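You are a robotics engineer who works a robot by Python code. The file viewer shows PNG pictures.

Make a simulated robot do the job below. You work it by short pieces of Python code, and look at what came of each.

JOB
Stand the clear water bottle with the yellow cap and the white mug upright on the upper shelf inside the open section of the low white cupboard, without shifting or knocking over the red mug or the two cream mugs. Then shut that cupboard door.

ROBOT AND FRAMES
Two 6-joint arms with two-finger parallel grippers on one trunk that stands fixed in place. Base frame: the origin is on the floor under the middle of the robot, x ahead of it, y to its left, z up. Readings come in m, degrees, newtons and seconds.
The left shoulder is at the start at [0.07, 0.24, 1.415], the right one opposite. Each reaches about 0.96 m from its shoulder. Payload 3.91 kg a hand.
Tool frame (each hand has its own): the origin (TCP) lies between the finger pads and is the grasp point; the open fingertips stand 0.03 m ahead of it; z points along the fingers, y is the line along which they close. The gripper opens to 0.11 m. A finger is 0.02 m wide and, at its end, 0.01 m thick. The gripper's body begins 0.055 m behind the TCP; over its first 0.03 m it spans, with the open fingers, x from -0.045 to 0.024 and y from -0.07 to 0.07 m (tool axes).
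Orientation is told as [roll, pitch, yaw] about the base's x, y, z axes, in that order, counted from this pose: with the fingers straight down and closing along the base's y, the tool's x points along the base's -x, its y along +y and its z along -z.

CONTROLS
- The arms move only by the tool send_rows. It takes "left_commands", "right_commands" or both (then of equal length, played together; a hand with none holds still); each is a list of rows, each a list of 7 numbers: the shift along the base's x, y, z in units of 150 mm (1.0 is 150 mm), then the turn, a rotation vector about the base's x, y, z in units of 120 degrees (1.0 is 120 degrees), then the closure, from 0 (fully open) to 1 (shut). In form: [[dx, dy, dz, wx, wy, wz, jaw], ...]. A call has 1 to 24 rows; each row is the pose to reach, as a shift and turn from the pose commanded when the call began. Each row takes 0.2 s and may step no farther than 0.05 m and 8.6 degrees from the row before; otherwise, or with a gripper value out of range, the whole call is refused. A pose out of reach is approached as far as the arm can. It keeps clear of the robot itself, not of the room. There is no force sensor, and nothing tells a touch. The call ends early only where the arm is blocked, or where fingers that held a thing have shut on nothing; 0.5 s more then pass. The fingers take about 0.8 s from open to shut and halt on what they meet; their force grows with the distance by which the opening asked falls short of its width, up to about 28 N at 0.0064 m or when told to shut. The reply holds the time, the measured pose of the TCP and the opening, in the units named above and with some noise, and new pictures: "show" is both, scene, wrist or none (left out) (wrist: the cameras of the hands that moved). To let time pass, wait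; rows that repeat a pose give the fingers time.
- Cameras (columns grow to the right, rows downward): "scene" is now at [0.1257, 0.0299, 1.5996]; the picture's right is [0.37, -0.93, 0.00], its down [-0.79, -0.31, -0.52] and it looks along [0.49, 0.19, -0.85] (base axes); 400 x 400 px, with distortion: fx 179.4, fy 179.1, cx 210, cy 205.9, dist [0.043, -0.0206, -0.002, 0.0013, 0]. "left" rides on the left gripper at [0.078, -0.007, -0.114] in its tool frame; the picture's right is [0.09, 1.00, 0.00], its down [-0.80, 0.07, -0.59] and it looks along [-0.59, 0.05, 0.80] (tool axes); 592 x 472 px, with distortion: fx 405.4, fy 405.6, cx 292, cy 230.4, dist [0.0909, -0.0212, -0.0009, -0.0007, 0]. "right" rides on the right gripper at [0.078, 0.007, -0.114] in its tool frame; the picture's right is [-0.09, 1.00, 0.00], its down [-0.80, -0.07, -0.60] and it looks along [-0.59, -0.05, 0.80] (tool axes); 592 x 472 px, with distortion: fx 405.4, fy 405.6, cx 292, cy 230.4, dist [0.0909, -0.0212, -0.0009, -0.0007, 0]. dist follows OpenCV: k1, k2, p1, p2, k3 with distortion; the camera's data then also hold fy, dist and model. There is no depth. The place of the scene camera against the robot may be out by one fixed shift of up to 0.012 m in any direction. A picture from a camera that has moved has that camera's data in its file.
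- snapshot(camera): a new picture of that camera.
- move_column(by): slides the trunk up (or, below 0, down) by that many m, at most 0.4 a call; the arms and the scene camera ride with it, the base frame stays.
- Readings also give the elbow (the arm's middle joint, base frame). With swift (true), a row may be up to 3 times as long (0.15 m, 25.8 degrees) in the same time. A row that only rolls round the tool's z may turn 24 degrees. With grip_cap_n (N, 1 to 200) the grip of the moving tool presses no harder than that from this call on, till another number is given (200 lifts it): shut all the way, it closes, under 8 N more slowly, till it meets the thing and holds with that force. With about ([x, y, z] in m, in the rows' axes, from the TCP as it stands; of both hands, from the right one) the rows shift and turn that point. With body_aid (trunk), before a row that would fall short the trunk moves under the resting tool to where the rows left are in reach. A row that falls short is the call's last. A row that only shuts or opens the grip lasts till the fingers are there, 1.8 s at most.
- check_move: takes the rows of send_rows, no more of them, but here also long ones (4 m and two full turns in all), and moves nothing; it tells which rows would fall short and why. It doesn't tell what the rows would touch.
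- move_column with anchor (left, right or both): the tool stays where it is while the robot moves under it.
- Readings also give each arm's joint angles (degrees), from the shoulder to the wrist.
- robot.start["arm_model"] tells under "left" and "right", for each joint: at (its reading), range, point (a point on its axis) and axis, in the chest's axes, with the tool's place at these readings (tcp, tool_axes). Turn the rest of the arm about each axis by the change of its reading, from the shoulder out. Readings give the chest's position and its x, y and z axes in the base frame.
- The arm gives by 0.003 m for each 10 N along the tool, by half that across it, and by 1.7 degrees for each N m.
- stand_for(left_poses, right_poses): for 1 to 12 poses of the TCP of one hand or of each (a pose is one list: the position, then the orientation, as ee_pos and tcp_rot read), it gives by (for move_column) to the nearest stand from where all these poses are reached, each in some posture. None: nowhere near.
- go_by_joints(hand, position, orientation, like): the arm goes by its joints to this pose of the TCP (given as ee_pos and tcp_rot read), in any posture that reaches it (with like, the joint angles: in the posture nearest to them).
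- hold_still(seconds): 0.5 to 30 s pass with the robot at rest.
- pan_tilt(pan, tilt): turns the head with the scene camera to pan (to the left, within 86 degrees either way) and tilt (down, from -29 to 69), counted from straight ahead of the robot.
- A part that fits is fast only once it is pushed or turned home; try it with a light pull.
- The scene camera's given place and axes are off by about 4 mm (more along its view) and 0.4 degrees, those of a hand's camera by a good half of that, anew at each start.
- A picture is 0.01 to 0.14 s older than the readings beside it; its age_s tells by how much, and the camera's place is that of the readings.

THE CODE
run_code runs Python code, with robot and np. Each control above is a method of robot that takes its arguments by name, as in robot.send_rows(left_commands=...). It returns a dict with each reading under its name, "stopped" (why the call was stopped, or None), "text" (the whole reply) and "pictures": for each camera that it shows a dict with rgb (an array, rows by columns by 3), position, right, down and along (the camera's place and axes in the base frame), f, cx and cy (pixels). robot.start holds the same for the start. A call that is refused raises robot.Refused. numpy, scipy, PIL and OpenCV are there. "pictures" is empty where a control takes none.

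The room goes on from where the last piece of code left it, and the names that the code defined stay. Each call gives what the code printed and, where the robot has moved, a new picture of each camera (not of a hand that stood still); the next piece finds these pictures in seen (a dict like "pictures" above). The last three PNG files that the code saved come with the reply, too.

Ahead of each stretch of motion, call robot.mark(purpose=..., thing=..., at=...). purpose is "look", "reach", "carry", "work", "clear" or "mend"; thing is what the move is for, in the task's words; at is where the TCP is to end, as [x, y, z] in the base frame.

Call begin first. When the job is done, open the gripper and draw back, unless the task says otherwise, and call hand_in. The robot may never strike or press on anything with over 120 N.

Request:
begin()

```text
The code runs in /workdir/runs/start0.
time_s: 0.0
left_ee_pos: [0.4838, 0.5117, 1.1307]
left_tcp_rot: [-0.1, 0.0, -0.1]
left_opening: 0.1099
left_joint angles: [-40.1, 125.6, 0.0, 105.7, 112.1, -42.1, 19.1]
left_elbow: [0.2382, 0.5742, 1.5842]
right_ee_pos: [0.7267, -0.2393, 1.1024]
right_tcp_rot: [-0.2, 0.0, -0.1]
right_opening: 0.1101
right_joint angles: [48.0, 0.1, 0.0, 67.9, 0.0, -115.6, 0.0]
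right_elbow: [0.389, -0.2415, 1.1527]
trunk travel left (down, up): [-0.91, 0.03]
chest position: [0.0045, 0.0012, 1.4147]
chest axes: [[1.0, 0.0, -0.0034], [0.0, 1.0, -0.0013], [0.0034, 0.0013, 1.0]]
head pan, tilt: [21.6, 58.3]
at 0 s; pictures: scene, right, left
```

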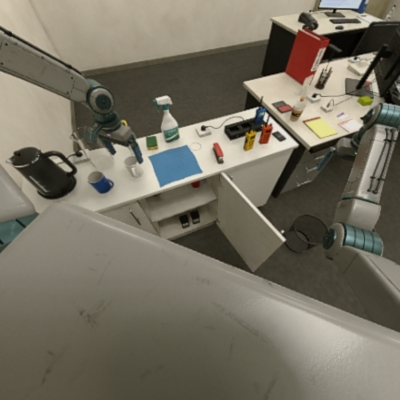

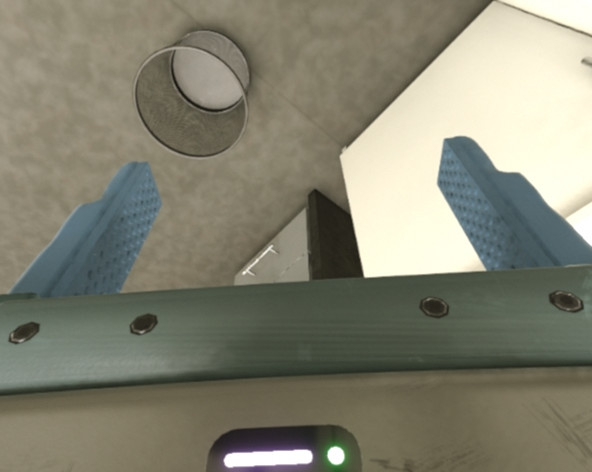

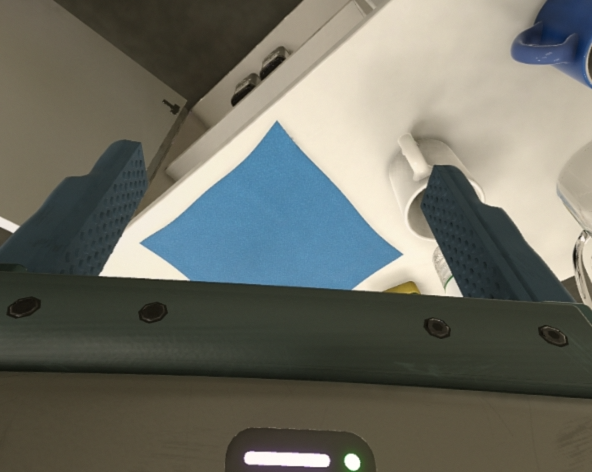

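```python
import numpy as np, cv2, json
from PIL import Image
s=robot.start
for k,v in s.items():
    if k not in('pictures','text'): print(k,v)
print(s['text'])
for c,p in s['pictures'].items():
    print(c,{k:v for k,v in p.items() if k!='rgb'})
def save(p,name,sc=3,box=None):
    im=p['rgb'] if isinstance(p,dict) else p
    im=np.asarray(im).astype(np.uint8)
    if box: im=im[box[1]:box[3],box[0]:box[2]]
    im=cv2.resize(im,None,fx=sc,fy=sc,interpolation=cv2.INTER_CUBIC)
    Image.fromarray(im).save(name)
save(s['pictures']['scene'],'a.png',4,(0,0,400,290))
```

```text
stopped None
time_s 0.0
left_ee_pos [0.4838, 0.5117, 1.1307]
left_tcp_rot [-0.1, 0.0, -0.1]
left_opening 0.1099
left_joint angles [-40.1, 125.6, 0.0, 105.7, 112.1, -42.1, 19.1]
left_elbow [0.2382, 0.5742, 1.5842]
right_ee_pos [0.7267, -0.2393, 1.1024]
right_tcp_rot [-0.2, 0.0, -0.1]
right_opening 0.1101
right_joint angles [48.0, 0.1, 0.0, 67.9, 0.0, -115.6, 0.0]
right_elbow [0.389, -0.2415, 1.1527]
trunk travel left (down, up) [-0.91, 0.03]
chest position [0.0045, 0.0012, 1.4147]
chest axes [[1.0, 0.0, -0.0034], [0.0, 1.0, -0.0013], [0.0034, 0.0013, 1.0]]
head pan, tilt [21.6, 58.3]
arm_model {'left': {'at': [-40.09, 125.58, 0.0, 105.68, 112.14, -42.1, 19.15], 'range': [[-66.0, 170.0], [-23.0, 147.0], [0.0, 0.0], [2.0, 144.0], [-164.0, 164.0], [-115.0, 115.0], [-172.0, 172.0]], 'point': [[0.0652, 0.164, 0.0011], [0.0652, 0.2382, 0.0012], [0.1111, 0.3381, 0.0563], [0.2335, 0.5714, 0.1718], [0.3183, 0.5619, 0.0919], [0.4745, 0.5083, -0.0888], [0.4748, 0.5084, -0.1438]], 'axis': [[0.0, -1.0, -0.0013], [0.7672, 0.0008, -0.6413], [0.0, 0.0, 0.0], [-0.5216, 0.5826, -0.6233], [-0.6379, 0.2188, 0.7384], [-0.3282, -0.9446, -0.0036], [-0.0062, -0.0017, 1.0]], 'slides': [False, False, False, False, False, False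, False], 'tcp': [0.4757, 0.5086, -0.2788], 'tool_axes': [[-1.0, 0.0002, -0.0062], [0.0002, 1.0, 0.0017], [0.0062, 0.0017, -1.0]]}, 'right': {'at': [47.96, 0.05, 0.0, 67.91, 0.04, -115.62, -0.05], 'range': [[-66.0, 170.0], [-23.0, 147.0], [0.0, 0.0], [2.0, 144.0], [-164.0, 164.0], [-115.0, 115.0], [-172.0, 172.0]], 'point': [[0.0652, -0.1676, 0.0007], [0.0652, -0.2418, 0.0006], [0.1568, -0.2418, -0.0815], [0.384, -0.2419, -0.258], [0.4962, -0.242, -0.2254], [0.7161, -0.2422, -0.1178], [0.7166, -0.2421, -0.1728]], 'axis': [[0.0, -1.0, -0.0013], [-0.6671, 0.001, -0.7449], [0.0, 0.0, 0.0], [-0.0007, -1.0, -0.0007], [0.8983, -0.0009, 0.4393], [-0.0004, -1.0, -0.0013], [0.0076, 0.0013, -1.0]], 'slides': [False, False, False, False, False, False, False], 'tcp': [0.7176, -0.242, -0.3078], 'tool_axes': [[-1.0, -0.0005, -0.0076], [-0.0005, 1.0, 0.0013], [0.0076, 0.0013, -1.0]]}}
time_s: 0.0
left_ee_pos: [0.4838, 0.5117, 1.1307]
left_tcp_rot: [-0.1, 0.0, -0.1]
left_opening: 0.1099
left_joint angles: [-40.1, 125.6, 0.0, 105.7, 112.1, -42.1, 19.1]
left_elbow: [0.2382, 0.5742, 1.5842]
right_ee_pos: [0.7267, -0.2393, 1.1024]
right_tcp_rot: [-0.2, 0.0, -0.1]
right_opening: 0.1101
right_joint angles: [48.0, 0.1, 0.0, 67.9, 0.0, -115.6, 0.0]
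right_elbow: [0.389, -0.2415, 1.1527]
trunk travel left (down, up): [-0.91, 0.03]
chest position: [0.0045, 0.0012, 1.4147]
chest axes: [[1.0, 0.0, -0.0034], [0.0, 1.0, -0.0013], [0.0034, 0.0013, 1.0]]
head pan, tilt: [21.6, 58.3]
scene {'position': array([0.1257, 0.0299, 1.5996]), 'right': array([ 0.3686, -0.9296,  0.    ]), 'down': array([-0.7923, -0.3141, -0.5231]), 'along': array([ 0.4863,  0.1928, -0.8523]), 'f': 179.4, 'cx': 210.0, 'cy': 205.9, 'fy': 179.1, 'dist': array([ 0.043 , -0.0206, -0.002 ,  0.0013,  0.    ]), 'model': 'radial', 'age_s': 0.039}
right {'position': array([ 0.6466, -0.2315,  1.215 ]), 'right': array([ 0.0881,  0.9961, -0.0013]), 'down': array([ 0.8004, -0.07  ,  0.5953]), 'along': array([ 0.5929, -0.0534, -0.8035]), 'f': 405.4, 'cx': 292.0, 'cy': 230.4, 'fy': 405.6, 'dist': array([ 0.0909, -0.0212, -0.0009, -0.0007,  0.    ]), 'model': 'radial', 'age_s': 0.023}
left {'position': array([0.4069, 0.5051, 1.2429]), 'right': array([-0.089 ,  0.996 , -0.0011]), 'down': array([0.8006, 0.0722, 0.5948]), 'along': array([ 0.5926,  0.052 , -0.8038]), 'f': 405.4, 'cx': 292.0, 'cy': 230.4, 'fy': 405.6, 'dist': array([ 0.0909, -0.0212, -0.0009, -0.0007,  0.    ]), 'model': 'radial', 'age_s': 0.054}
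at 0 s; pictures: a.png
```

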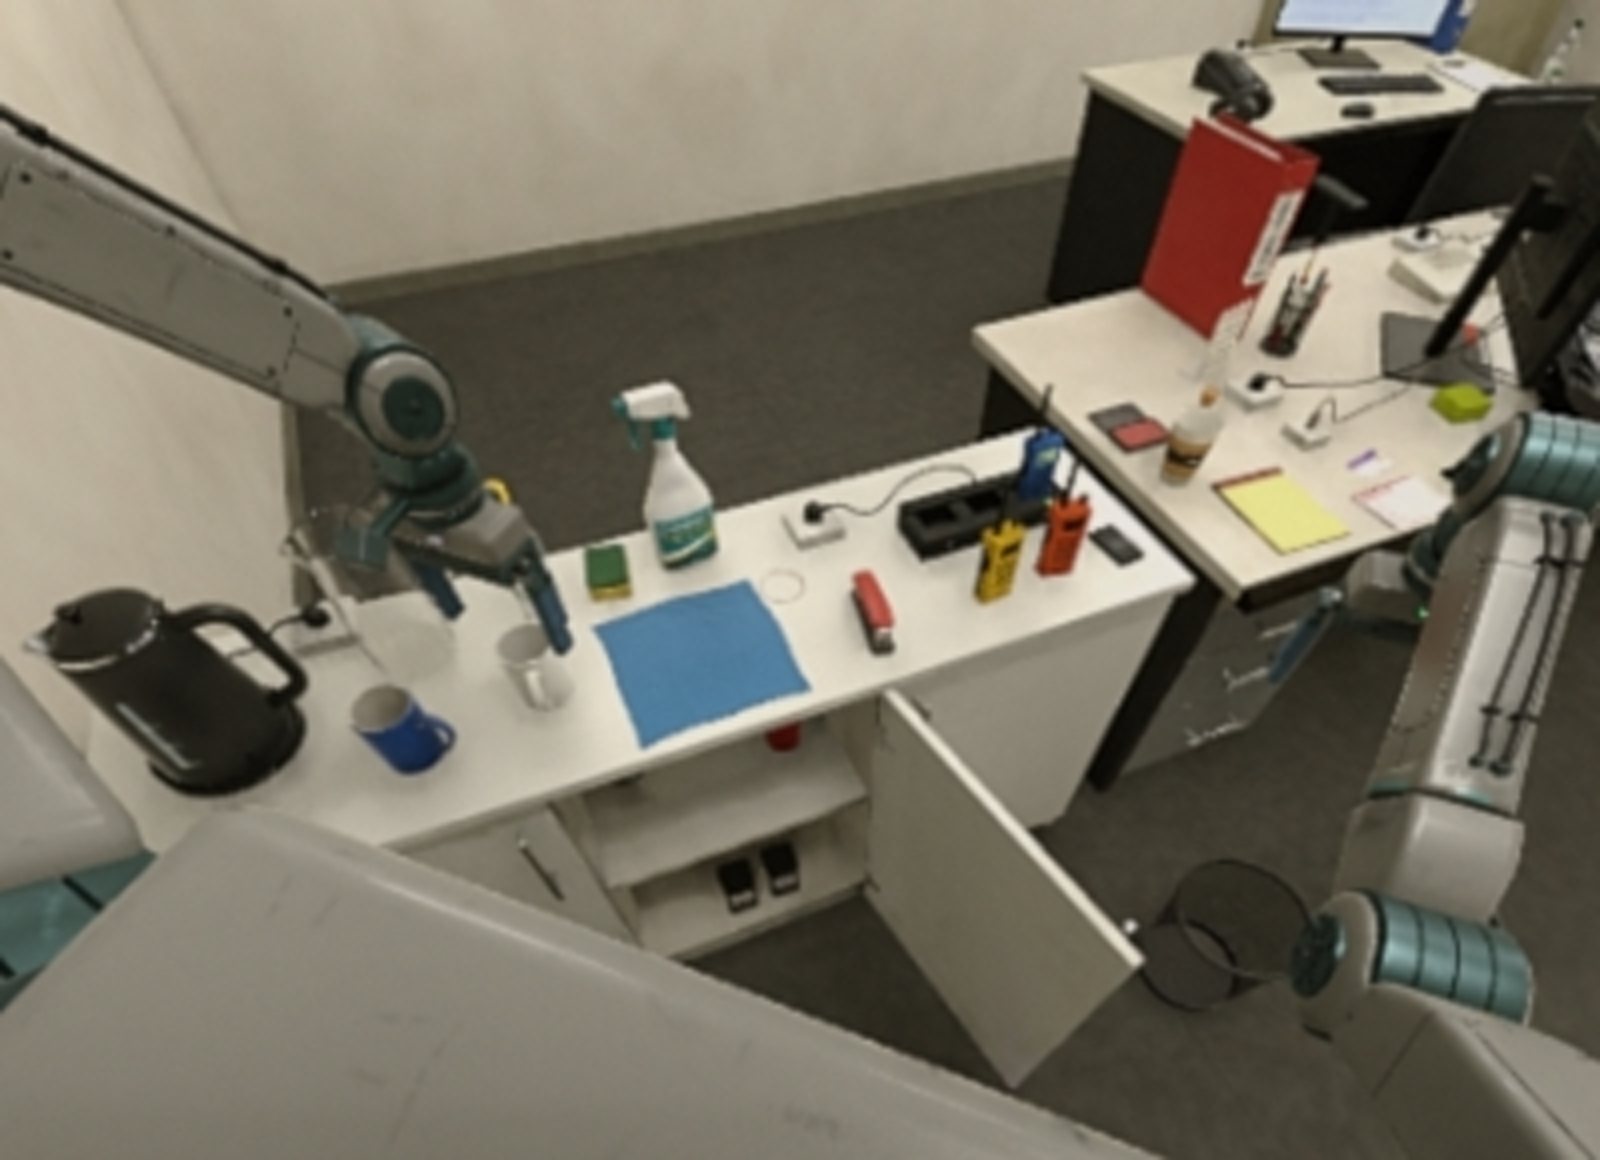

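```python
from scipy.spatial.transform import Rotation as Rot
def KD(p):
    K=np.array([[p['f'],0,p['cx']],[0,p.get('fy',p['f']),p['cy']],[0,0,1.]]); return K,np.array(p.get('dist',np.zeros(5)),float)
def Rc(p): return np.array([p['right'],p['down'],p['along']],float).T
def ray(p,u,v):
    K,D=KD(p); x=cv2.undistortPoints(np.array([[[u,v]]],float),K,D)[0,0]
    d=Rc(p)@np.array([x[0],x[1],1]); return np.array(p['position'],float),d/np.linalg.norm(d)
def atz(p,u,v,z):
    o,d=ray(p,u,v); return o+d*(z-o[2])/d[2]
def proj(p,X):
    X=np.atleast_2d(np.array(X,float)); K,D=KD(p)
    c=(X-p['position'])@Rc(p)
    return cv2.projectPoints(c,np.zeros(3),np.zeros(3),K,D)[0][:,0]
def tri(*obs):
    A=np.zeros((3,3));b=np.zeros(3);rs=[]
    for p,u,v in obs:
        o,d=ray(p,u,v);M=np.eye(3)-np.outer(d,d);A+=M;b+=M@o;rs.append((o,M))
    X=np.linalg.solve(A,b); return X.round(4),[round(float(np.linalg.norm(M@(X-o))),4) for o,M in rs]
def grid(p,name,sc=3,box=None,step=20,gain=1.0,marks=None):
    im=np.asarray(p['rgb']).astype(np.uint8)
    if gain!=1: im=(255*(im/255.)**(1/gain)).astype(np.uint8)
    if box is None: box=(0,0,im.shape[1],im.shape[0])
    im=im[box[1]:box[3],box[0]:box[2]]
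    im=cv2.resize(im,None,fx=sc,fy=sc,interpolation=cv2.INTER_CUBIC).copy()
    for u in range((box[0]+step-1)//step*step,box[2],step):
        x=int((u-box[0]+.5)*sc); cv2.line(im,(x,0),(x,8),(255,0,0),1); cv2.putText(im,str(u),(x-12,20),0,.4,(255,0,0),1)
        for v in range((box[1]+step-1)//step*step,box[3],step):
            y=int((v-box[1]+.5)*sc); cv2.circle(im,(x,y),1,(255,0,0),-1)
    for v in range((box[1]+step-1)//step*step,box[3],step):
        y=int((v-box[1]+.5)*sc); cv2.putText(im,str(v),(2,y+4),0,.4,(255,0,0),1)
    if marks is not None:
        for u,v in marks:
            if abs(u)<5000 and abs(v)<5000: cv2.circle(im,(int((u-box[0]+.5)*sc),int((v-box[1]+.5)*sc)),2,(0,255,0),-1)
    Image.fromarray(im).save(name)
S0,L0,R0=s['pictures']['scene'],s['pictures']['left'],s['pictures']['right']
grid(L0,'a.png',2.5,(0,0,592,320))
grid(S0,'b.png',8,(60,100,240,250),10)
```

```text
at 0 s; pictures: a.png, b.png
```

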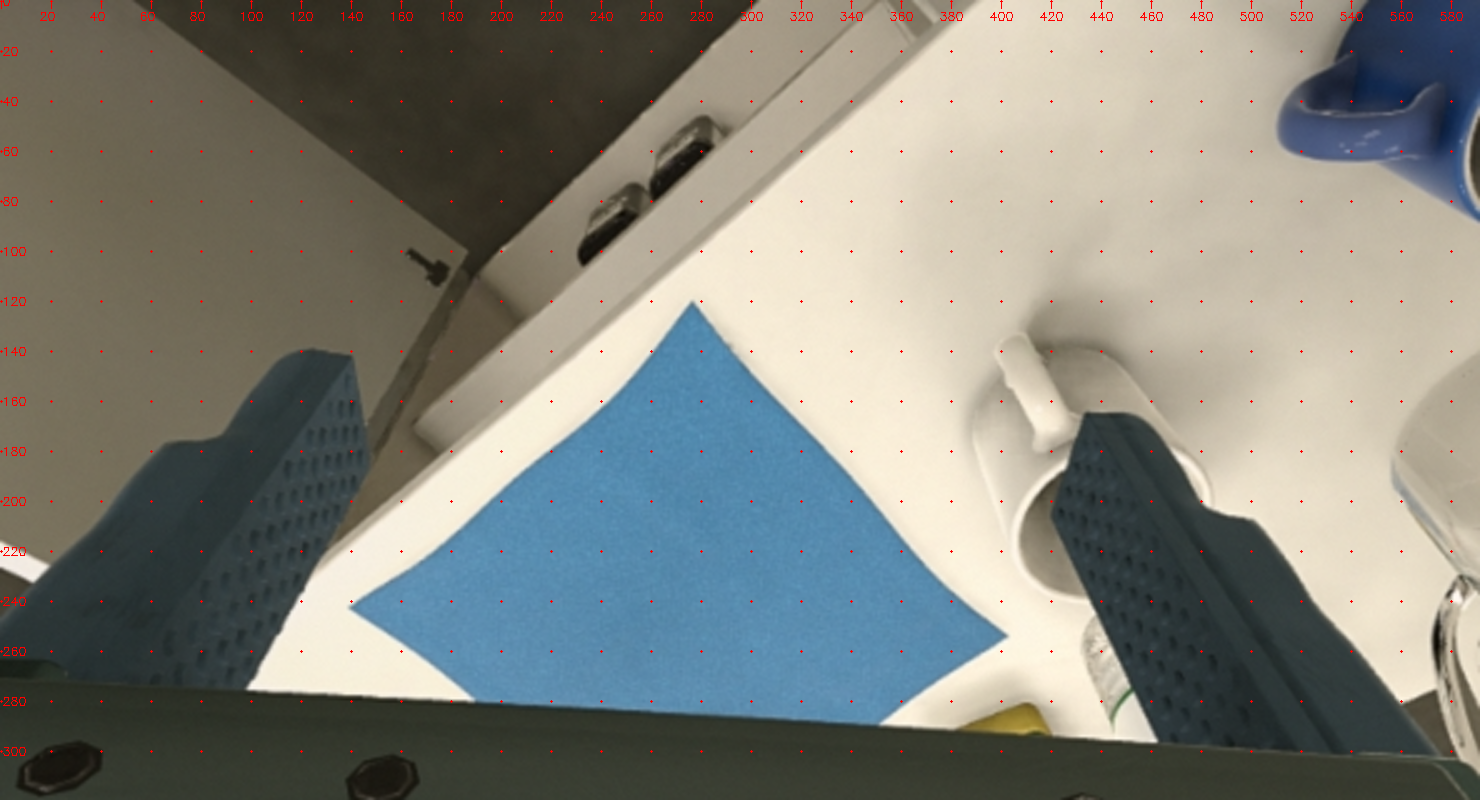

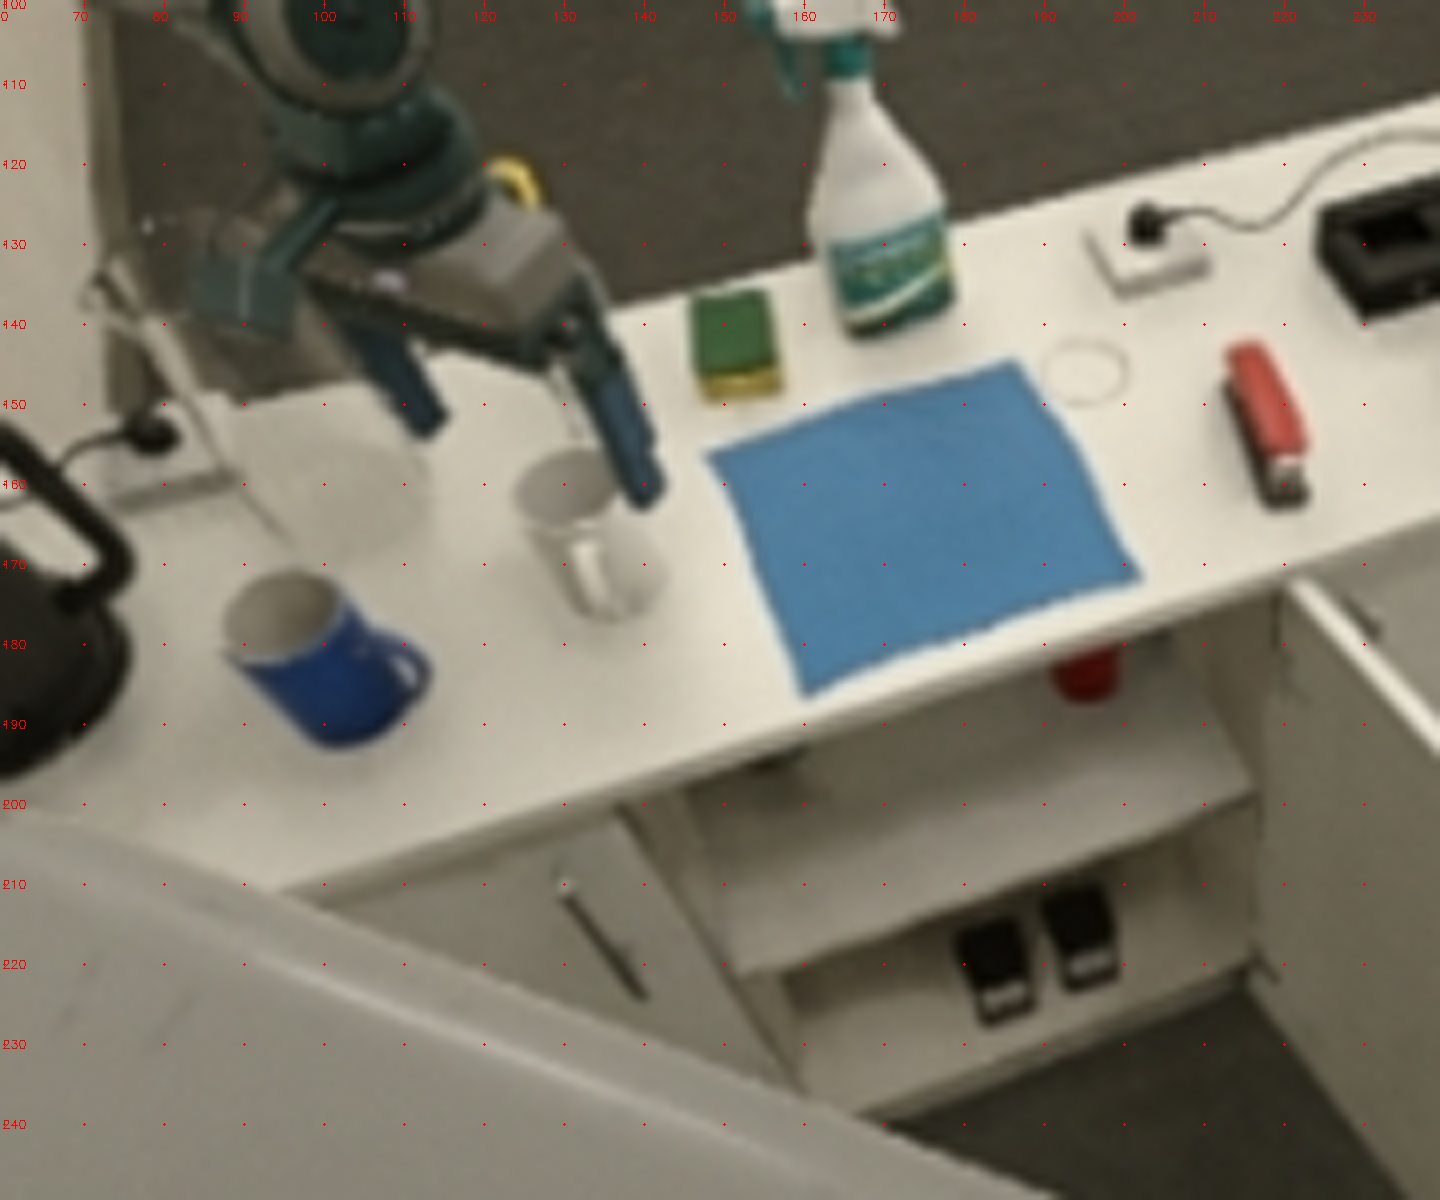

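```python
print('cloth',tri((S0,160,186.7),(L0,276.5,120)),tri((S0,202.3,171.8),(L0,139,242.5)),tri((S0,147.7,156.2),(L0,402.5,253.5)))
print('shelf right front',tri((S0,216,197.5),(L0,165,170)))
print('bottom right front',tri((S0,215,219),(L0,190,109)))
print('door hinge bottom',tri((S0,215.5,222),(L0,187,100)))
for z in (0.72,0.74,0.76,0.78):
    print(z,[atz(S0,*q,z).round(3) for q in [(94,210.5),(137,198),(240,163.5),(298,144),(136,138.5),(240,111.5),(221,172.5),(285,240)]])
    print('   ',[atz(L0,*q,z).round(3) for q in [(130,228),(392,0)]])
```

```text
cloth (array([0.5761, 0.5015, 0.825 ]), [0.0046, 0.0046]) (array([0.7646, 0.3323, 0.8175]), [0.0047, 0.0047]) (array([0.75  , 0.6843, 0.8228]), [0.0065, 0.0065])
shelf right front (array([0.8504, 0.2712, 0.4686]), [0.0062, 0.0062])
bottom right front (array([0.8311, 0.2638, 0.1576]), [0.0045, 0.0045])
door hinge bottom (array([0.8157, 0.2524, 0.1346]), [0.0043, 0.0043])
0.72 [array([0.359, 0.821, 0.72 ]), array([0.52 , 0.648, 0.72 ]), array([1.011, 0.165, 0.72 ]), array([ 1.343, -0.165,  0.72 ]), array([0.968, 0.951, 0.72 ]), array([1.578, 0.337, 0.72 ]), array([0.89 , 0.256, 0.72 ]), array([ 0.578, -0.203,  0.72 ])]
    [array([0.811, 0.284, 0.72 ]), array([0.467, 0.621, 0.72 ])]
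0.74 [array([0.354, 0.803, 0.74 ]), array([0.511, 0.634, 0.74 ]), array([0.991, 0.162, 0.74 ]), array([ 1.315, -0.16 ,  0.74 ]), array([0.949, 0.93 , 0.74 ]), array([1.545, 0.33 , 0.74 ]), array([0.873, 0.251, 0.74 ]), array([ 0.568, -0.198,  0.74 ])]
    [array([0.795, 0.293, 0.74 ]), array([0.465, 0.617, 0.74 ])]
0.76 [array([0.349, 0.785, 0.76 ]), array([0.502, 0.62 , 0.76 ]), array([0.971, 0.159, 0.76 ]), array([ 1.288, -0.156,  0.76 ]), array([0.93 , 0.909, 0.76 ]), array([1.512, 0.323, 0.76 ]), array([0.855, 0.246, 0.76 ]), array([ 0.557, -0.192,  0.76 ])]
    [array([0.78 , 0.301, 0.76 ]), array([0.462, 0.612, 0.76 ])]
0.78 [array([0.343, 0.767, 0.78 ]), array([0.493, 0.606, 0.78 ]), array([0.951, 0.156, 0.78 ]), array([ 1.26 , -0.151,  0.78 ]), array([0.911, 0.888, 0.78 ]), array([1.479, 0.316, 0.78 ]), array([0.838, 0.241, 0.78 ]), array([ 0.547, -0.187,  0.78 ])]
    [array([0.764, 0.31 , 0.78 ]), array([0.46 , 0.608, 0.78 ])]
at 0 s; pictures: none, as the robot has not moved
```

```python
z=.82
P=[atz(S0,*q,z) for q in [(94,210.5),(137,198),(240,163.5),(298,144)]]+[atz(L0,*q,z) for q in [(130,228),(392,0)]]
print(np.round(P,3))
for a,b in((P[3],P[0]),(P[4],P[5])):
    d=b-a;print(np.degrees(np.arctan2(d[1],d[0])))
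ang=np.radians(45.4)
N=np.array([np.cos(ang),np.sin(ang),0]);T=np.array([-np.sin(ang),np.cos(ang),0]);Z=np.array([0,0,1.])
C=np.array([N,T,Z])
def cf(X): return (C@np.array(X)).round(3)
def bf(n,t,z): return n*N+t*T+z*Z
print([cf(p) for p in P])
for nm,q,zz in [('back',(136,138.5),z),('back',(240,111.5),z),('door hinge top',(221,172.5),.8),('door tip top',(285,240),.8),('door tip bot',(254,272),.13),('shelf L',(151.5,220),.468),('shelf R',(216,197.5),.468),('left wall',(138,199.5),.8),('red',(195,187),.468),('cream?',(156,195),.468),('white base',(136.5,171),z),('white rim',(130,160.5),z+.09),('blue',(103,186),z),('blue rim',(95,177),z+.095),('jug',(103.5,161),z),('sponge',(152,146),z),('spray',(172,137),z),('cap',(123,122),z+.2)]:
    X=atz(S0,*q,zz);print(nm,X.round(3),cf(X))
print('bottle base',cf(atz(L0,455,262,z)),'mug',cf(atz(L0,427,175,z)), cf(atz(L0,444,207,z+.09)))
print('shoulders',cf([.07,.24,1.415]),cf([.07,-.24,1.415]),'hands',cf(s['left_ee_pos']),cf(s['right_ee_pos']))
```

```text
[[ 0.333  0.731  0.82 ]
 [ 0.475  0.578  0.82 ]
 [ 0.911  0.15   0.82 ]
 [ 1.205 -0.143  0.82 ]
 [ 0.734  0.326  0.82 ]
 [ 0.456  0.599  0.82 ]]
134.9415144335513
135.58067214800533
[array([0.754, 0.276, 0.82 ]), array([0.745, 0.067, 0.82 ]), array([ 0.746, -0.543,  0.82 ]), array([ 0.744, -0.958,  0.82 ]), array([ 0.748, -0.293,  0.82 ]), array([0.746, 0.096, 0.82 ])]
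back [0.872 0.846 0.82 ] [ 1.215 -0.027  0.82 ]
back [1.413 0.302 0.82 ] [ 1.207 -0.794  0.82 ]
door hinge top [0.821 0.236 0.8  ] [ 0.744 -0.419  0.8  ]
door tip top [ 0.537 -0.182  0.8  ] [ 0.248 -0.51   0.8  ]
door tip bot [ 0.527 -0.179  0.13 ] [ 0.242 -0.501  0.13 ]
shelf L [0.511 0.626 0.468] [0.804 0.076 0.468]
shelf R [0.858 0.271 0.468] [ 0.796 -0.421  0.468]
left wall [0.478 0.581 0.8  ] [0.749 0.068 0.8  ]
red [0.891 0.461 0.468] [ 0.954 -0.311  0.468]
cream? [0.71  0.707 0.468] [ 1.002 -0.009  0.468]
white base [0.633 0.685 0.82 ] [0.933 0.03  0.82 ]
white rim [0.625 0.682 0.91 ] [0.925 0.034 0.91 ]
blue [0.474 0.79  0.82 ] [0.895 0.217 0.82 ]
blue rim [0.462 0.769 0.915] [0.872 0.211 0.915]
jug [0.627 0.909 0.82 ] [1.088 0.191 0.82 ]
sponge [0.849 0.713 0.82 ] [ 1.104 -0.104  0.82 ]
spray [0.974 0.636 0.82 ] [ 1.137 -0.247  0.82 ]
cap [0.765 0.771 1.02 ] [ 1.086 -0.004  1.02 ]
bottle base [ 1.067 -0.004  0.82 ] mug [0.924 0.034 0.82 ] [0.907 0.036 0.91 ]
shoulders [0.22  0.119 1.415] [-0.122 -0.218  1.415] hands [0.704 0.015 1.131] [ 0.34  -0.685  1.102]
at 0 s; pictures: none, as the robot has not moved
```

```python
from scipy.optimize import least_squares
AM=s['arm_model']
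CH0=np.array(s['chest position']);CA=np.array(s['chest axes']).T
def fk(h,q,dz=0):
    m=AM[h];R=np.eye(3);t=np.zeros(3);pts=[]
    for i in range(7):
        p=np.array(m['point'][i]);a=np.array(m['axis'][i])
        pts.append(R@p+t)
        if np.linalg.norm(a)>0:
            Ri=Rot.from_rotvec(a/np.linalg.norm(a)*np.radians(q[i]-m['at'][i])).as_matrix()
            t=t+R@(p-Ri@p);R=R@Ri
    tcp=R@np.array(m['tcp'])+t;Rt=R@np.array(m['tool_axes']).T
    o=CH0+[0,0,dz]
    return CA@tcp+o,CA@Rt,np.array([CA@p+o for p in pts])
R_0=np.diag([-1.,1,-1])
def rpy2R(r): return Rot.from_euler('xyz',r,degrees=True).as_matrix()@R_0
def R2rpy(R): return Rot.from_matrix(R@R_0.T).as_euler('xyz',degrees=True)
IDX=[0,1,3,4,5,6]
def ik(h,p,R,q0,dz=0):
    rg=np.array(AM[h]['range'])[IDX]
    def f(x):
        q=np.zeros(7);q[IDX]=x;a,b,_=fk(h,q,dz)
        return np.r_[a-p,0.3*Rot.from_matrix(b@R.T).as_rotvec()]
    x0=np.clip(np.array(q0,float)[IDX],rg[:,0]+.01,rg[:,1]-.01)
    r=least_squares(f,x0,bounds=(rg[:,0],rg[:,1]),x_scale=50,max_nfev=60)
    q=np.zeros(7);q[IDX]=r.x;return q,np.linalg.norm(r.fun)
def ikall(h,p,R,dz=0,n=14):
    rg=np.array(AM[h]['range']);out=[];rs=np.random.RandomState(0)
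    for i in range(n):
        q,e=ik(h,p,R,rs.uniform(rg[:,0],rg[:,1]),dz)
        if e<1e-3 and not any(np.abs(q-o).max()<3 for o in out): out.append(q)
    return out
def toolR(yaw,pitch,up=True):
    # yaw: heading from cupboard normal (deg, left +); pitch down (deg); camera on top if up
    a=ang+np.radians(yaw);p=np.radians(pitch)
    hz=np.array([np.cos(a),np.sin(a),0]);zt=hz*np.cos(p)-Z*np.sin(p);xt=hz*np.sin(p)+Z*np.cos(p)
    if not up: xt=-xt
    return np.array([xt,np.cross(zt,xt),zt]).T
print(fk('left',s['left_joint angles'])[0])
for nm,p,yaw,pit,dz in [('mug',bf(.925,.033,.88),0,35,0),('mug',bf(.925,.033,.88),0,35,-.2),('bottle',bf(1.07,0,.94),0,20,0),('bottle',bf(1.07,0,.94),0,20,-.2),('out',bf(.62,-.12,.98),0,20,-.2),('out2',bf(.62,-.12,.6),0,20,-.3),('shelf',bf(.88,-.12,.59),0,20,-.2),('shelf',bf(.88,-.12,.59),0,20,-.4)]:
    print(nm,dz)
    for q in ikall('left',p,toolR(yaw,pit),dz):
        pts=fk('left',q,dz)[2];print('  ',q.round(0),'elbow',cf(pts[3]),'wrist',cf(pts[5]))
```

```text
[0.47918731 0.50936985 1.13358491]
mug 0
   [  17.   32.    0.   55.  -13.  -33. -125.] elbow [0.457 0.184 1.087] wrist [0.769 0.033 0.989]
mug -0.2
   [  15.   45.    0.   84.    6.  -59. -132.] elbow [0.491 0.256 0.94 ] wrist [0.769 0.033 0.989]
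bottle 0
bottle -0.2
   [  41.   37.    0.   50.  -12.  -35. -138.] elbow [0.556 0.13  0.981] wrist [ 0.891 -0.     1.005]
out -0.2
   [  5.  -3.   0. 129. 135.  75.  30.] elbow [0.243 0.067 0.809] wrist [ 0.441 -0.12   1.045]
   [   5.   -3.    0.  129.  -45.  -75. -150.] elbow [0.243 0.067 0.809] wrist [ 0.441 -0.12   1.045]
out2 -0.3
   [ -7.  -1.   0.  94. 113.  47.  75.] elbow [0.19  0.135 0.706] wrist [ 0.441 -0.12   0.665]
   [  -7.   -1.    0.   94.  -67.  -47. -105.] elbow [0.19  0.135 0.706] wrist [ 0.441 -0.12   0.665]
shelf -0.2
shelf -0.4
   [ 20.  19.   0.  72. 140.  45.  64.] elbow [0.42  0.105 0.657] wrist [ 0.701 -0.12   0.655]
   [  20.   19.    0.   72.  -40.  -45. -116.] elbow [0.42  0.105 0.657] wrist [ 0.701 -0.12   0.655]
at 0 s; pictures: none, as the robot has not moved
```

```python
from scipy.spatial.transform import Slerp, RotationSpline
from scipy.interpolate import PchipInterpolator
cmd={'left':[np.array(s['left_ee_pos']),rpy2R([0,0,0])],'right':[np.array(s['right_ee_pos']),rpy2R([0,0,0])]}
jaw={'left':0.,'right':0.}
last=s
def path(h,wps,v=0.04,w=7.5,ease=True,start=None):
    # wps: list of (p,R,jaw); smooth path through them, sampled in rows
    p0,R0_=start[:2] if start else cmd[h]
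    Ps=np.array([p0]+[x[0] for x in wps]);Rs=Rot.from_matrix([R0_]+[x[1] for x in wps]);J=[start[2] if start else jaw[h]]+[x[2] for x in wps]
    d=[max(np.linalg.norm(Ps[i+1]-Ps[i])/v,np.degrees((Rs[i+1]*Rs[i].inv()).magnitude())/w,1e-3) for i in range(len(wps))]
    u=np.r_[0,np.cumsum(d)]
    fp=PchipInterpolator(u,Ps@C.T);fr=Slerp(u,Rs)
    uu=np.linspace(0,u[-1],600);pp=fp(uu);rr=fr(uu)
    ds=np.maximum(np.linalg.norm(np.diff(pp,axis=0),axis=1)/v,np.degrees((rr[1:]*rr[:-1].inv()).magnitude())/w)+1e-9
    ss=np.r_[0,np.cumsum(ds)];L=ss[-1]
    n=1
    while True:
        wt=np.ones(n)
        if ease:
            for i,e in enumerate((.4,.75)):
                if i<n: wt[i]=min(wt[i],e);wt[n-1-i]=min(wt[n-1-i],e)
        if wt.sum()>=L: break
        n+=1
    us=np.clip(np.interp(np.cumsum(wt)/wt.sum()*L,ss,uu),0,u[-1])
    return [(fp(x)@C,fr(x).as_matrix(),float(np.interp(x,u,J))) for x in us]
def rows(h,ps):
    p0,R0_=cmd[h]
    return [[*map(float,(p-p0)/.15),*map(float,np.degrees(Rot.from_matrix(R@R0_.T).as_rotvec())/120),float(j)] for p,R,j in ps]
def dzn(): return last['chest position'][2]-CH0[2]
def sim(h,ps,q=None,dz=None,every=2):
    q=np.array(last[h+'_joint angles']) if q is None else q
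    dz=dzn() if dz is None else dz
    for i,(p,R,j) in enumerate(ps):
        q1,e=ik(h,p,R,q,dz);pts=fk(h,q1,dz)[2]
        if i%every==0 or i==len(ps)-1 or e>1e-3: print(i,'tcp',cf(p),'q',q1[IDX].round(0),'dq %.0f e %.3f'%(np.abs(q1-q).max(),e),'elb',cf(pts[3]).round(2),'wr',cf(pts[5]).round(2))
        q=q1
    return q
def report(r,h='left'):
    print('stopped',r['stopped'],'t',r['time_s'],'tcp',cf(r[h+'_ee_pos']),'cmd',cf(cmd[h][0]),'roterr %.2f'%np.degrees(Rot.from_matrix(rpy2R(r[h+'_tcp_rot'])@cmd[h][1].T).magnitude()),'open',r[h+'_opening'],'q',r[h+'_joint angles'],'chest',r['chest position'])
def go(h,ps,**kw):
    global last
    for i in range(0,len(ps),24):
        ch=ps[i:i+24]
        r=robot.send_rows(**{h+'_commands':rows(h,ch)},**kw);last=r
        cmd[h]=[ch[-1][0],ch[-1][1]];jaw[h]=ch[-1][2]
        report(r,h)
        if r['stopped'] or np.linalg.norm(np.array(r[h+'_ee_pos'])-cmd[h][0])>.01:
            print(r['text']);break
    return r
ps=path('left',[(bf(.81,-.095,1.055),toolR(20,20),0)],w=8)
print(len(ps));q=sim('left',ps)
print(robot.check_move(left_commands=rows('left',ps))['text'])
for dz in(-.1,-.2,-.28): q=sim('left',ps[-1:],q,dz)
```

```text
18
0 tcp [0.707 0.012 1.129] q [-43. 129. 104. 115. -41.  16.] dq 3 e 0.000 elb [0.58 0.21 1.59] wr [0.7  0.01 1.32]
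2 tcp [0.718 0.    1.121] q [-49. 138. 101. 115. -41.  11.] dq 5 e 0.000 elb [0.58 0.14 1.6 ] wr [ 0.71 -0.03  1.31]
4 tcp [ 0.731 -0.013  1.111] q [-54. 146.  98. 111. -43.   6.] dq 4 e 0.000 elb [0.58 0.07 1.6 ] wr [ 0.7  -0.07  1.29]
5 tcp [ 0.738 -0.02   1.107] q [-56. 147.  98. 106. -44.   5.] dq 5 e 0.014 elb [0.58 0.06 1.59] wr [ 0.7  -0.08  1.28]
6 tcp [ 0.744 -0.027  1.102] q [-56. 147.  99. 100. -44.   4.] dq 6 e 0.030 elb [0.59 0.06 1.59] wr [ 0.7  -0.07  1.27]
7 tcp [ 0.751 -0.033  1.097] q [-57. 147.  99.  93. -45.   3.] dq 7 e 0.045 elb [0.59 0.06 1.59] wr [ 0.69 -0.07  1.27]
8 tcp [ 0.757 -0.04   1.093] q [-58. 147. 100.  86. -46.   3.] dq 7 e 0.058 elb [0.59 0.06 1.58] wr [ 0.69 -0.07  1.26]
9 tcp [ 0.764 -0.047  1.088] q [-59. 147. 101.  78. -48.   2.] dq 7 e 0.070 elb [0.59 0.06 1.58] wr [ 0.68 -0.07  1.25]
10 tcp [ 0.77  -0.054  1.084] q [-60. 147. 101.  71. -50.   2.] dq 8 e 0.080 elb [0.59 0.06 1.57] wr [ 0.68 -0.06  1.24]
11 tcp [ 0.777 -0.06   1.079] q [-61. 147. 102.  63. -52.   1.] dq 7 e 0.089 elb [0.6  0.05 1.56] wr [ 0.67 -0.06  1.23]
12 tcp [ 0.783 -0.067  1.074] q [-63. 147. 102.  56. -54.  -0.] dq 7 e 0.096 elb [0.6  0.05 1.56] wr [ 0.66 -0.06  1.22]
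13 tcp [ 0.79  -0.074  1.07 ] q [-64. 147. 102.  49. -56.  -2.] dq 7 e 0.102 elb [0.6  0.05 1.55] wr [ 0.66 -0.05  1.21]
14 tcp [ 0.796 -0.081  1.065] q [-66. 147. 102.  42. -59.  -4.] dq 7 e 0.105 elb [0.6  0.05 1.54] wr [ 0.66 -0.05  1.19]
15 tcp [ 0.803 -0.087  1.06 ] q [-66. 147. 102.  37. -61.  -8.] dq 5 e 0.108 elb [0.6  0.05 1.54] wr [ 0.65 -0.05  1.19]
16 tcp [ 0.807 -0.092  1.057] q [-66. 147. 103.  34. -62. -11.] dq 4 e 0.109 elb [0.6  0.05 1.54] wr [ 0.65 -0.05  1.19]
17 tcp [ 0.81  -0.095  1.055] q [-66. 147. 103.  32. -62. -13.] dq 2 e 0.110 elb [0.6  0.05 1.54] wr [ 0.65 -0.05  1.19]
left hand would fall short: row 6, 7, 8, 9, 10, 11, 12, 13, 14, 15, 16, 17, 18 (row 6: joint 2 at its end (1 is at the shoulder); short by 0.009 m and 6.0 degrees; another posture of the arm reaches the last pose; with body_aid the robot looks for a place from which the rows are in reach)
0 tcp [ 0.81  -0.095  1.055] q [-58. 147. 106.  35. -66. -19.] dq 8 e 0.083 elb [0.59 0.06 1.48] wr [ 0.65 -0.06  1.15]
0 tcp [ 0.81  -0.095  1.055] q [-46. 147. 110.  42. -66. -29.] dq 12 e 0.069 elb [0.56 0.09 1.44] wr [ 0.65 -0.08  1.13]
0 tcp [ 0.81  -0.095  1.055] q [-36. 147. 111.  48. -66. -38.] dq 10 e 0.064 elb [0.53 0.12 1.4 ] wr [ 0.65 -0.08  1.12]
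at 0 s; pictures: scene
```

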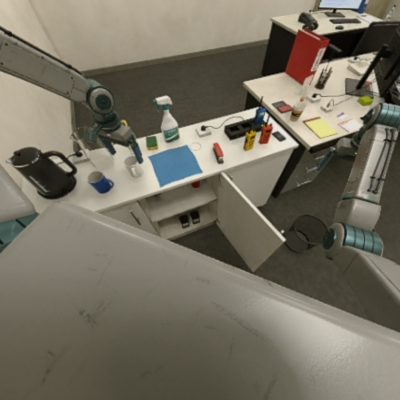

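```python
q0=np.array(s['left_joint angles'])
for p,R in [(bf(.81,-.095,1.055),toolR(20,20)),(bf(.80,-.09,1.09),toolR(18,22))]:
    for q1 in ikall('left',p,R,0):
        print(q1.round(0))
        for a in np.linspace(0,1,9):
            t_,R_,pts=fk('left',q0+(q1-q0)*a);print('   ',cf(t_),'elb',cf(pts[3]),'wr',cf(pts[5]))
for nm,q_,zz in [('kettle base',(57,184),.82),('kettle top',(27,157),1.05),('jug rim',(85,133),1.03),('spray top',(163,98),1.08)]:
    print(nm,cf(atz(S0,*q_,zz)))
```

```text
[ 18.  14.   0.  88. 131.  73.  66.]
    [0.699 0.016 1.134] elb [0.575 0.232 1.585] wr [0.699 0.017 1.324]
    [ 0.742 -0.01   1.149] elb [0.56  0.316 1.532] wr [0.718 0.071 1.319]
    [ 0.79  -0.023  1.177] elb [0.538 0.374 1.456] wr [0.727 0.112 1.296]
    [ 0.834 -0.015  1.204] elb [0.513 0.401 1.367] wr [0.727 0.133 1.257]
    [0.869 0.006 1.213] elb [0.488 0.394 1.273] wr [0.722 0.127 1.211]
    [0.887 0.025 1.195] elb [0.464 0.354 1.185] wr [0.712 0.093 1.164]
    [0.885 0.023 1.153] elb [0.441 0.284 1.112] wr [0.697 0.031 1.128]
    [ 0.86  -0.016  1.099] elb [0.417 0.193 1.063] wr [ 0.675 -0.055  1.111]
    [ 0.81  -0.095  1.055] elb [0.389 0.089 1.043] wr [ 0.642 -0.156  1.12 ]
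[  18.   14.    0.   88.  -49.  -73. -114.]
    [0.699 0.016 1.134] elb [0.575 0.232 1.585] wr [0.699 0.017 1.324]
    [0.752 0.061 1.133] elb [0.56  0.316 1.532] wr [0.718 0.071 1.319]
    [0.795 0.098 1.119] elb [0.538 0.374 1.456] wr [0.727 0.112 1.296]
    [0.828 0.12  1.097] elb [0.513 0.401 1.367] wr [0.727 0.133 1.257]
    [0.849 0.123 1.069] elb [0.488 0.394 1.273] wr [0.722 0.127 1.211]
    [0.858 0.103 1.043] elb [0.464 0.354 1.185] wr [0.712 0.093 1.164]
    [0.855 0.057 1.026] elb [0.441 0.284 1.112] wr [0.697 0.031 1.128]
    [ 0.839 -0.011  1.028] elb [0.417 0.193 1.063] wr [ 0.675 -0.055  1.111]
    [ 0.81  -0.095  1.055] elb [0.389 0.089 1.043] wr [ 0.642 -0.156  1.12 ]
[ 17.  16.   0.  95. 137.  77.  60.]
    [0.699 0.016 1.134] elb [0.575 0.232 1.585] wr [0.699 0.017 1.324]
    [ 0.735 -0.015  1.149] elb [0.56  0.314 1.533] wr [0.713 0.068 1.319]
    [ 0.777 -0.033  1.181] elb [0.539 0.373 1.459] wr [0.718 0.105 1.297]
    [ 0.818 -0.03   1.213] elb [0.514 0.4   1.371] wr [0.715 0.122 1.263]
    [ 0.852 -0.01   1.23 ] elb [0.49  0.395 1.279] wr [0.708 0.114 1.222]
    [0.871 0.011 1.219] elb [0.467 0.358 1.191] wr [0.697 0.081 1.184]
    [0.87  0.013 1.183] elb [0.444 0.291 1.119] wr [0.682 0.023 1.157]
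    [ 0.848 -0.019  1.133] elb [0.421 0.202 1.068] wr [ 0.662 -0.055  1.147]
    [ 0.8  -0.09  1.09] elb [0.395 0.1   1.045] wr [ 0.632 -0.144  1.161]
[  17.   16.    0.   95.  -43.  -77. -120.]
    [0.699 0.016 1.134] elb [0.575 0.232 1.585] wr [0.699 0.017 1.324]
    [0.743 0.059 1.131] elb [0.56  0.314 1.533] wr [0.713 0.068 1.319]
    [0.78  0.09  1.118] elb [0.539 0.373 1.459] wr [0.718 0.105 1.297]
    [0.808 0.106 1.098] elb [0.514 0.4   1.372] wr [0.715 0.122 1.263]
    [0.829 0.104 1.076] elb [0.49  0.395 1.279] wr [0.708 0.114 1.223]
    [0.839 0.081 1.058] elb [0.467 0.358 1.192] wr [0.697 0.081 1.184]
    [0.839 0.039 1.051] elb [0.444 0.291 1.119] wr [0.682 0.023 1.157]
    [ 0.827 -0.02   1.06 ] elb [0.421 0.202 1.068] wr [ 0.662 -0.055  1.147]
    [ 0.8  -0.09  1.09] elb [0.395 0.101 1.045] wr [ 0.633 -0.144  1.161]
kettle base [1.006 0.44  0.82 ]
kettle top [0.948 0.404 1.05 ]
jug rim [1.052 0.178 1.03 ]
spray top [ 1.11  -0.239  1.08 ]
at 0 s; pictures: none, as the robot has not moved
```

```python
p,R=bf(.80,-.09,1.09),toolR(18,22)
robot.mark(purpose='reach',thing='clear water bottle with the yellow cap',at=p.tolist())
r=robot.go_by_joints(hand='left',position=p.tolist(),orientation=R2rpy(R).tolist(),like=[17,16,0,95,-43,-77,-120]);last=r
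cmd['left']=[p,R];report(r);print(r['text'])
```

```text
Traceback (most recent call last):
  File "code8", line 4, in <module>
    r=robot.go_by_joints(hand='left',position=p.tolist(),orientation=R2rpy(R).tolist(),like=[17,16,0,95,-43,-77,-120]);last=r
Refused: it found no way there; nothing moved
at 0 s; pictures: scene
```

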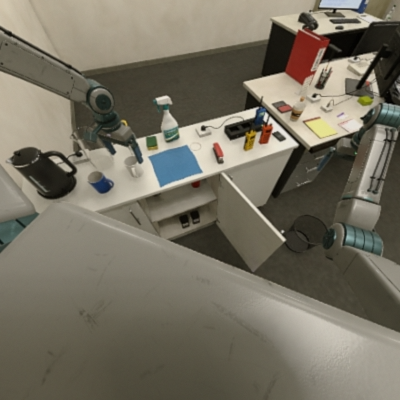

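```python
def dev(q1):
    P=np.array([fk('left',q0+(q1-q0)*a)[0] for a in np.linspace(0,1,21)])
    d=P[-1]-P[0];u=np.clip((P-P[0])@d/(d@d),0,1)
    return np.linalg.norm(P-P[0]-np.outer(u,d),axis=1).max().round(3),(min(P[0,2],P[-1,2])-P[:,2].min()).round(3)
for pp,y,pi in [((.80,-.09,1.09),18,22),((.80,-.05,1.09),10,22),((.80,-.07,1.09),14,22),((.80,0,1.09),0,22),((.83,-.05,1.08),12,22)]:
    for q1 in ikall('left',bf(*pp),toolR(y,pi),0): print(pp,y,pi,q1.round(0),dev(q1))
print(R2rpy(toolR(18,22)))
```

```text
(0.8, -0.09, 1.09) 18 22 [ 17.  16.   0.  95. 137.  77.  60.] (np.float64(0.168), np.float64(0.0))
(0.8, -0.09, 1.09) 18 22 [  17.   16.    0.   95.  -43.  -77. -120.] (np.float64(0.163), np.float64(0.039))
(0.8, -0.05, 1.09) 10 22 [ 10.  25.   0. 102. 148.  73.  59.] (np.float64(0.143), np.float64(0.0))
(0.8, -0.05, 1.09) 10 22 [  10.   25.    0.  101.  -32.  -73. -121.] (np.float64(0.126), np.float64(0.028))
(0.8, -0.07, 1.09) 14 22 [ 14.  20.   0.  98. 143.  75.  59.] (np.float64(0.155), np.float64(0.0))
(0.8, -0.07, 1.09) 14 22 [  14.   20.    0.   98.  -37.  -75. -121.] (np.float64(0.144), np.float64(0.033))
(0.8, 0, 1.09) 0 22 [ -0.  39.   0. 107. 162.  65.  63.] (np.float64(0.121), np.float64(0.0))
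(0.8, 0, 1.09) 0 22 [  -0.   39.    0.  107.  -18.  -65. -117.] (np.float64(0.082), np.float64(0.018))
(0.83, -0.05, 1.08) 12 22 [ 13.  25.   0.  95. 148.  71.  61.] (np.float64(0.157), np.float64(0.0))
(0.83, -0.05, 1.08) 12 22 [  13.   25.    0.   95.  -32.  -71. -119.] (np.float64(0.139), np.float64(0.02))
[-2.54444375e-14  6.80000000e+01 -1.16600000e+02]
at 0 s; pictures: none, as the robot has not moved
```

```python
p,R=bf(.80,-.05,1.09),toolR(10,22)
robot.mark(purpose='reach',thing='clear water bottle with the yellow cap',at=p.tolist())
print(robot.stand_for(left_poses=[p.tolist()+R2rpy(R).tolist()])['text'])
try:
    r=robot.go_by_joints(hand='left',position=p.tolist(),orientation=R2rpy(R).tolist(),like=[10,25,0,101,-32,-73,-121]);last=r
    cmd['left']=[p,R];report(r);print(r['text'])
except robot.Refused as e: print('refused',e)
```

```text
by: 0.0
refused it found no way there; nothing moved
at 0 s; pictures: scene
```

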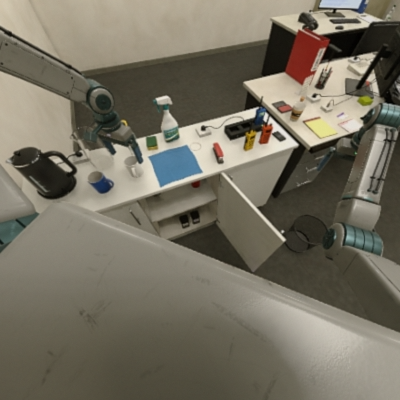

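```python
off=np.array(s['left_ee_pos'])-fk('left',q0)[0]
for q1 in ([17,16,0,95,-43,-77,-120],[17,16,0,95,137,77,60],[0,39,0,107,-18,-65,-117]):
    q1=np.array(q1,float);ps=[]
    for a in np.linspace(0,1,25)[1:]:
        t_,R_,_=fk('left',q0+(q1-q0)*a);ps.append((t_+off*(1-a),Rot.from_matrix(R_).as_matrix(),0))
    st=[np.degrees(Rot.from_matrix(b[1]@a[1].T).magnitude()) for a,b in zip(ps,ps[1:])]
    print(q1,max(st));print(robot.check_move(left_commands=rows('left',ps))['text'])
```

```text
[  17.   16.    0.   95.  -43.  -77. -120.] 7.719560856207403
left hand would fall short: row 18, 19, 20, 21, 22, 23, 24 (row 18: joint 1 at its end (1 is at the shoulder); short by 0.016 m and 5.0 degrees; another posture of the arm reaches the last pose; with body_aid the robot looks for a place from which the rows are in reach)
[ 17.  16.   0.  95. 137.  77.  60.] 10.670718450553174
left hand would fall short: row 18, 19, 20, 21, 22, 23, 24 (row 18: joint 6 at its end (1 is at the shoulder); short by 0.012 m and 282.0 degrees; another posture of the arm reaches the last pose; with body_aid the robot looks for a place from which the rows are in reach)
[   0.   39.    0.  107.  -18.  -65. -117.] 7.601721758973958
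every row is in reach
at 0 s; pictures: scene
```

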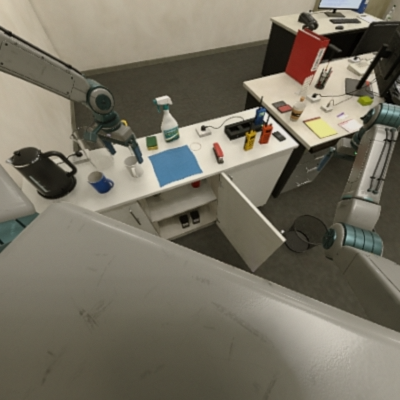

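```python
for pp,y,pi in [((.79,-.04,1.07),10,28),((.79,-.02,1.08),5,25),((.80,0,1.09),0,22),((.78,0,1.08),5,35),((.77,0,1.08),10,45)]:
    p,R=bf(*pp),toolR(y,pi)
    q1,e=ik('left',p,R,[0,39,0,107,-18,-65,-117]);print(pp,y,pi,q1.round(0),e,dev(q1))
    robot.mark(purpose='reach',thing='clear water bottle with the yellow cap',at=p.tolist())
    try:
        r=robot.go_by_joints(hand='left',position=p.tolist(),orientation=R2rpy(R).tolist(),like=q1.tolist());last=r
        cmd['left']=[p,R];report(r);print(r['text']);break
    except robot.Refused as e: print('refused',e)
```

```text
(0.79, -0.04, 1.07) 10 28 [   9.   26.    0.  102.  -25.  -76. -122.] 3.6408107977762376e-10 (np.float64(0.121), np.float64(0.019))
stopped None t 5.3 tcp [ 0.792 -0.04   1.07 ] cmd [ 0.79 -0.04  1.07] roterr 0.16 open 0.1099 q [8.0, 26.8, 0.0, 103.4, -24.8, -76.4, -121.4] chest [0.0046, 0.0011, 1.4152]
time_s: 5.3
left_ee_pos: [0.5842, 0.5357, 1.0699]
left_tcp_rot: [0.3, 62.0, -124.4]
left_opening: 0.1099
left_joint angles: [8.0, 26.8, 0.0, 103.4, -24.8, -76.4, -121.4]
left_elbow: [0.1426, 0.4285, 1.0548]
right_ee_pos: [0.7264, -0.2395, 1.1023]
right_tcp_rot: [-0.2, 0.0, -0.1]
right_opening: 0.1101
right_joint angles: [48.0, 0.0, 0.0, 67.9, -0.1, -115.7, -0.1]
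right_elbow: [0.389, -0.2415, 1.1527]
trunk travel left (down, up): [-0.91, 0.03]
chest position: [0.0046, 0.0011, 1.4152]
chest axes: [[1.0, 0.0, -0.0032], [0.0, 1.0, -0.0008], [0.0032, 0.0008, 1.0]]
head pan, tilt: [21.6, 58.3]
at 5 s; pictures: scene, left
```

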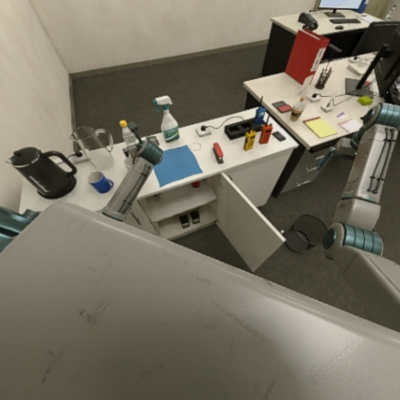

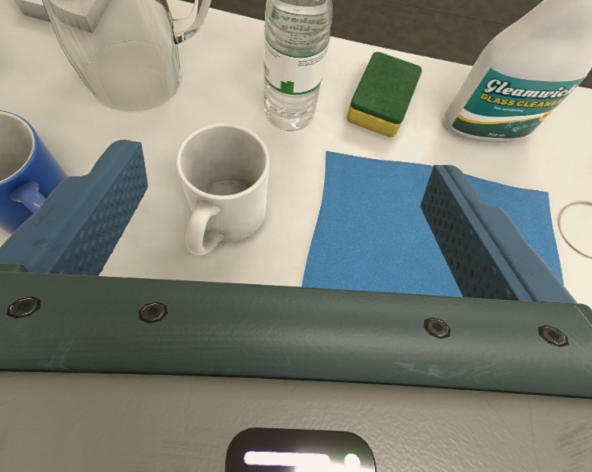

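```python
S1,L1=seen['scene'],seen['left']
grid(L1,'a.png',5,(150,0,380,270),10)
grid(S1,'b.png',10,(65,105,175,185),10)
print(cf(L1['position']))
print('cloth corner',tri((L1,326,151),(L0,402.5,253.5)),tri((L1,326,151),(S0,147.7,156.2)),tri((L1,548,192),(S0,186.3,144.3)))
```

```text
[ 0.726 -0.045  1.192]
cloth corner (array([0.7544, 0.6896, 0.8069]), [0.0001, 0.0001]) (array([0.731 , 0.6632, 0.8535]), [0.0029, 0.0029]) (array([0.9392, 0.5172, 0.8183]), [0.0056, 0.0056])
at 5 s; pictures: a.png, b.png
```

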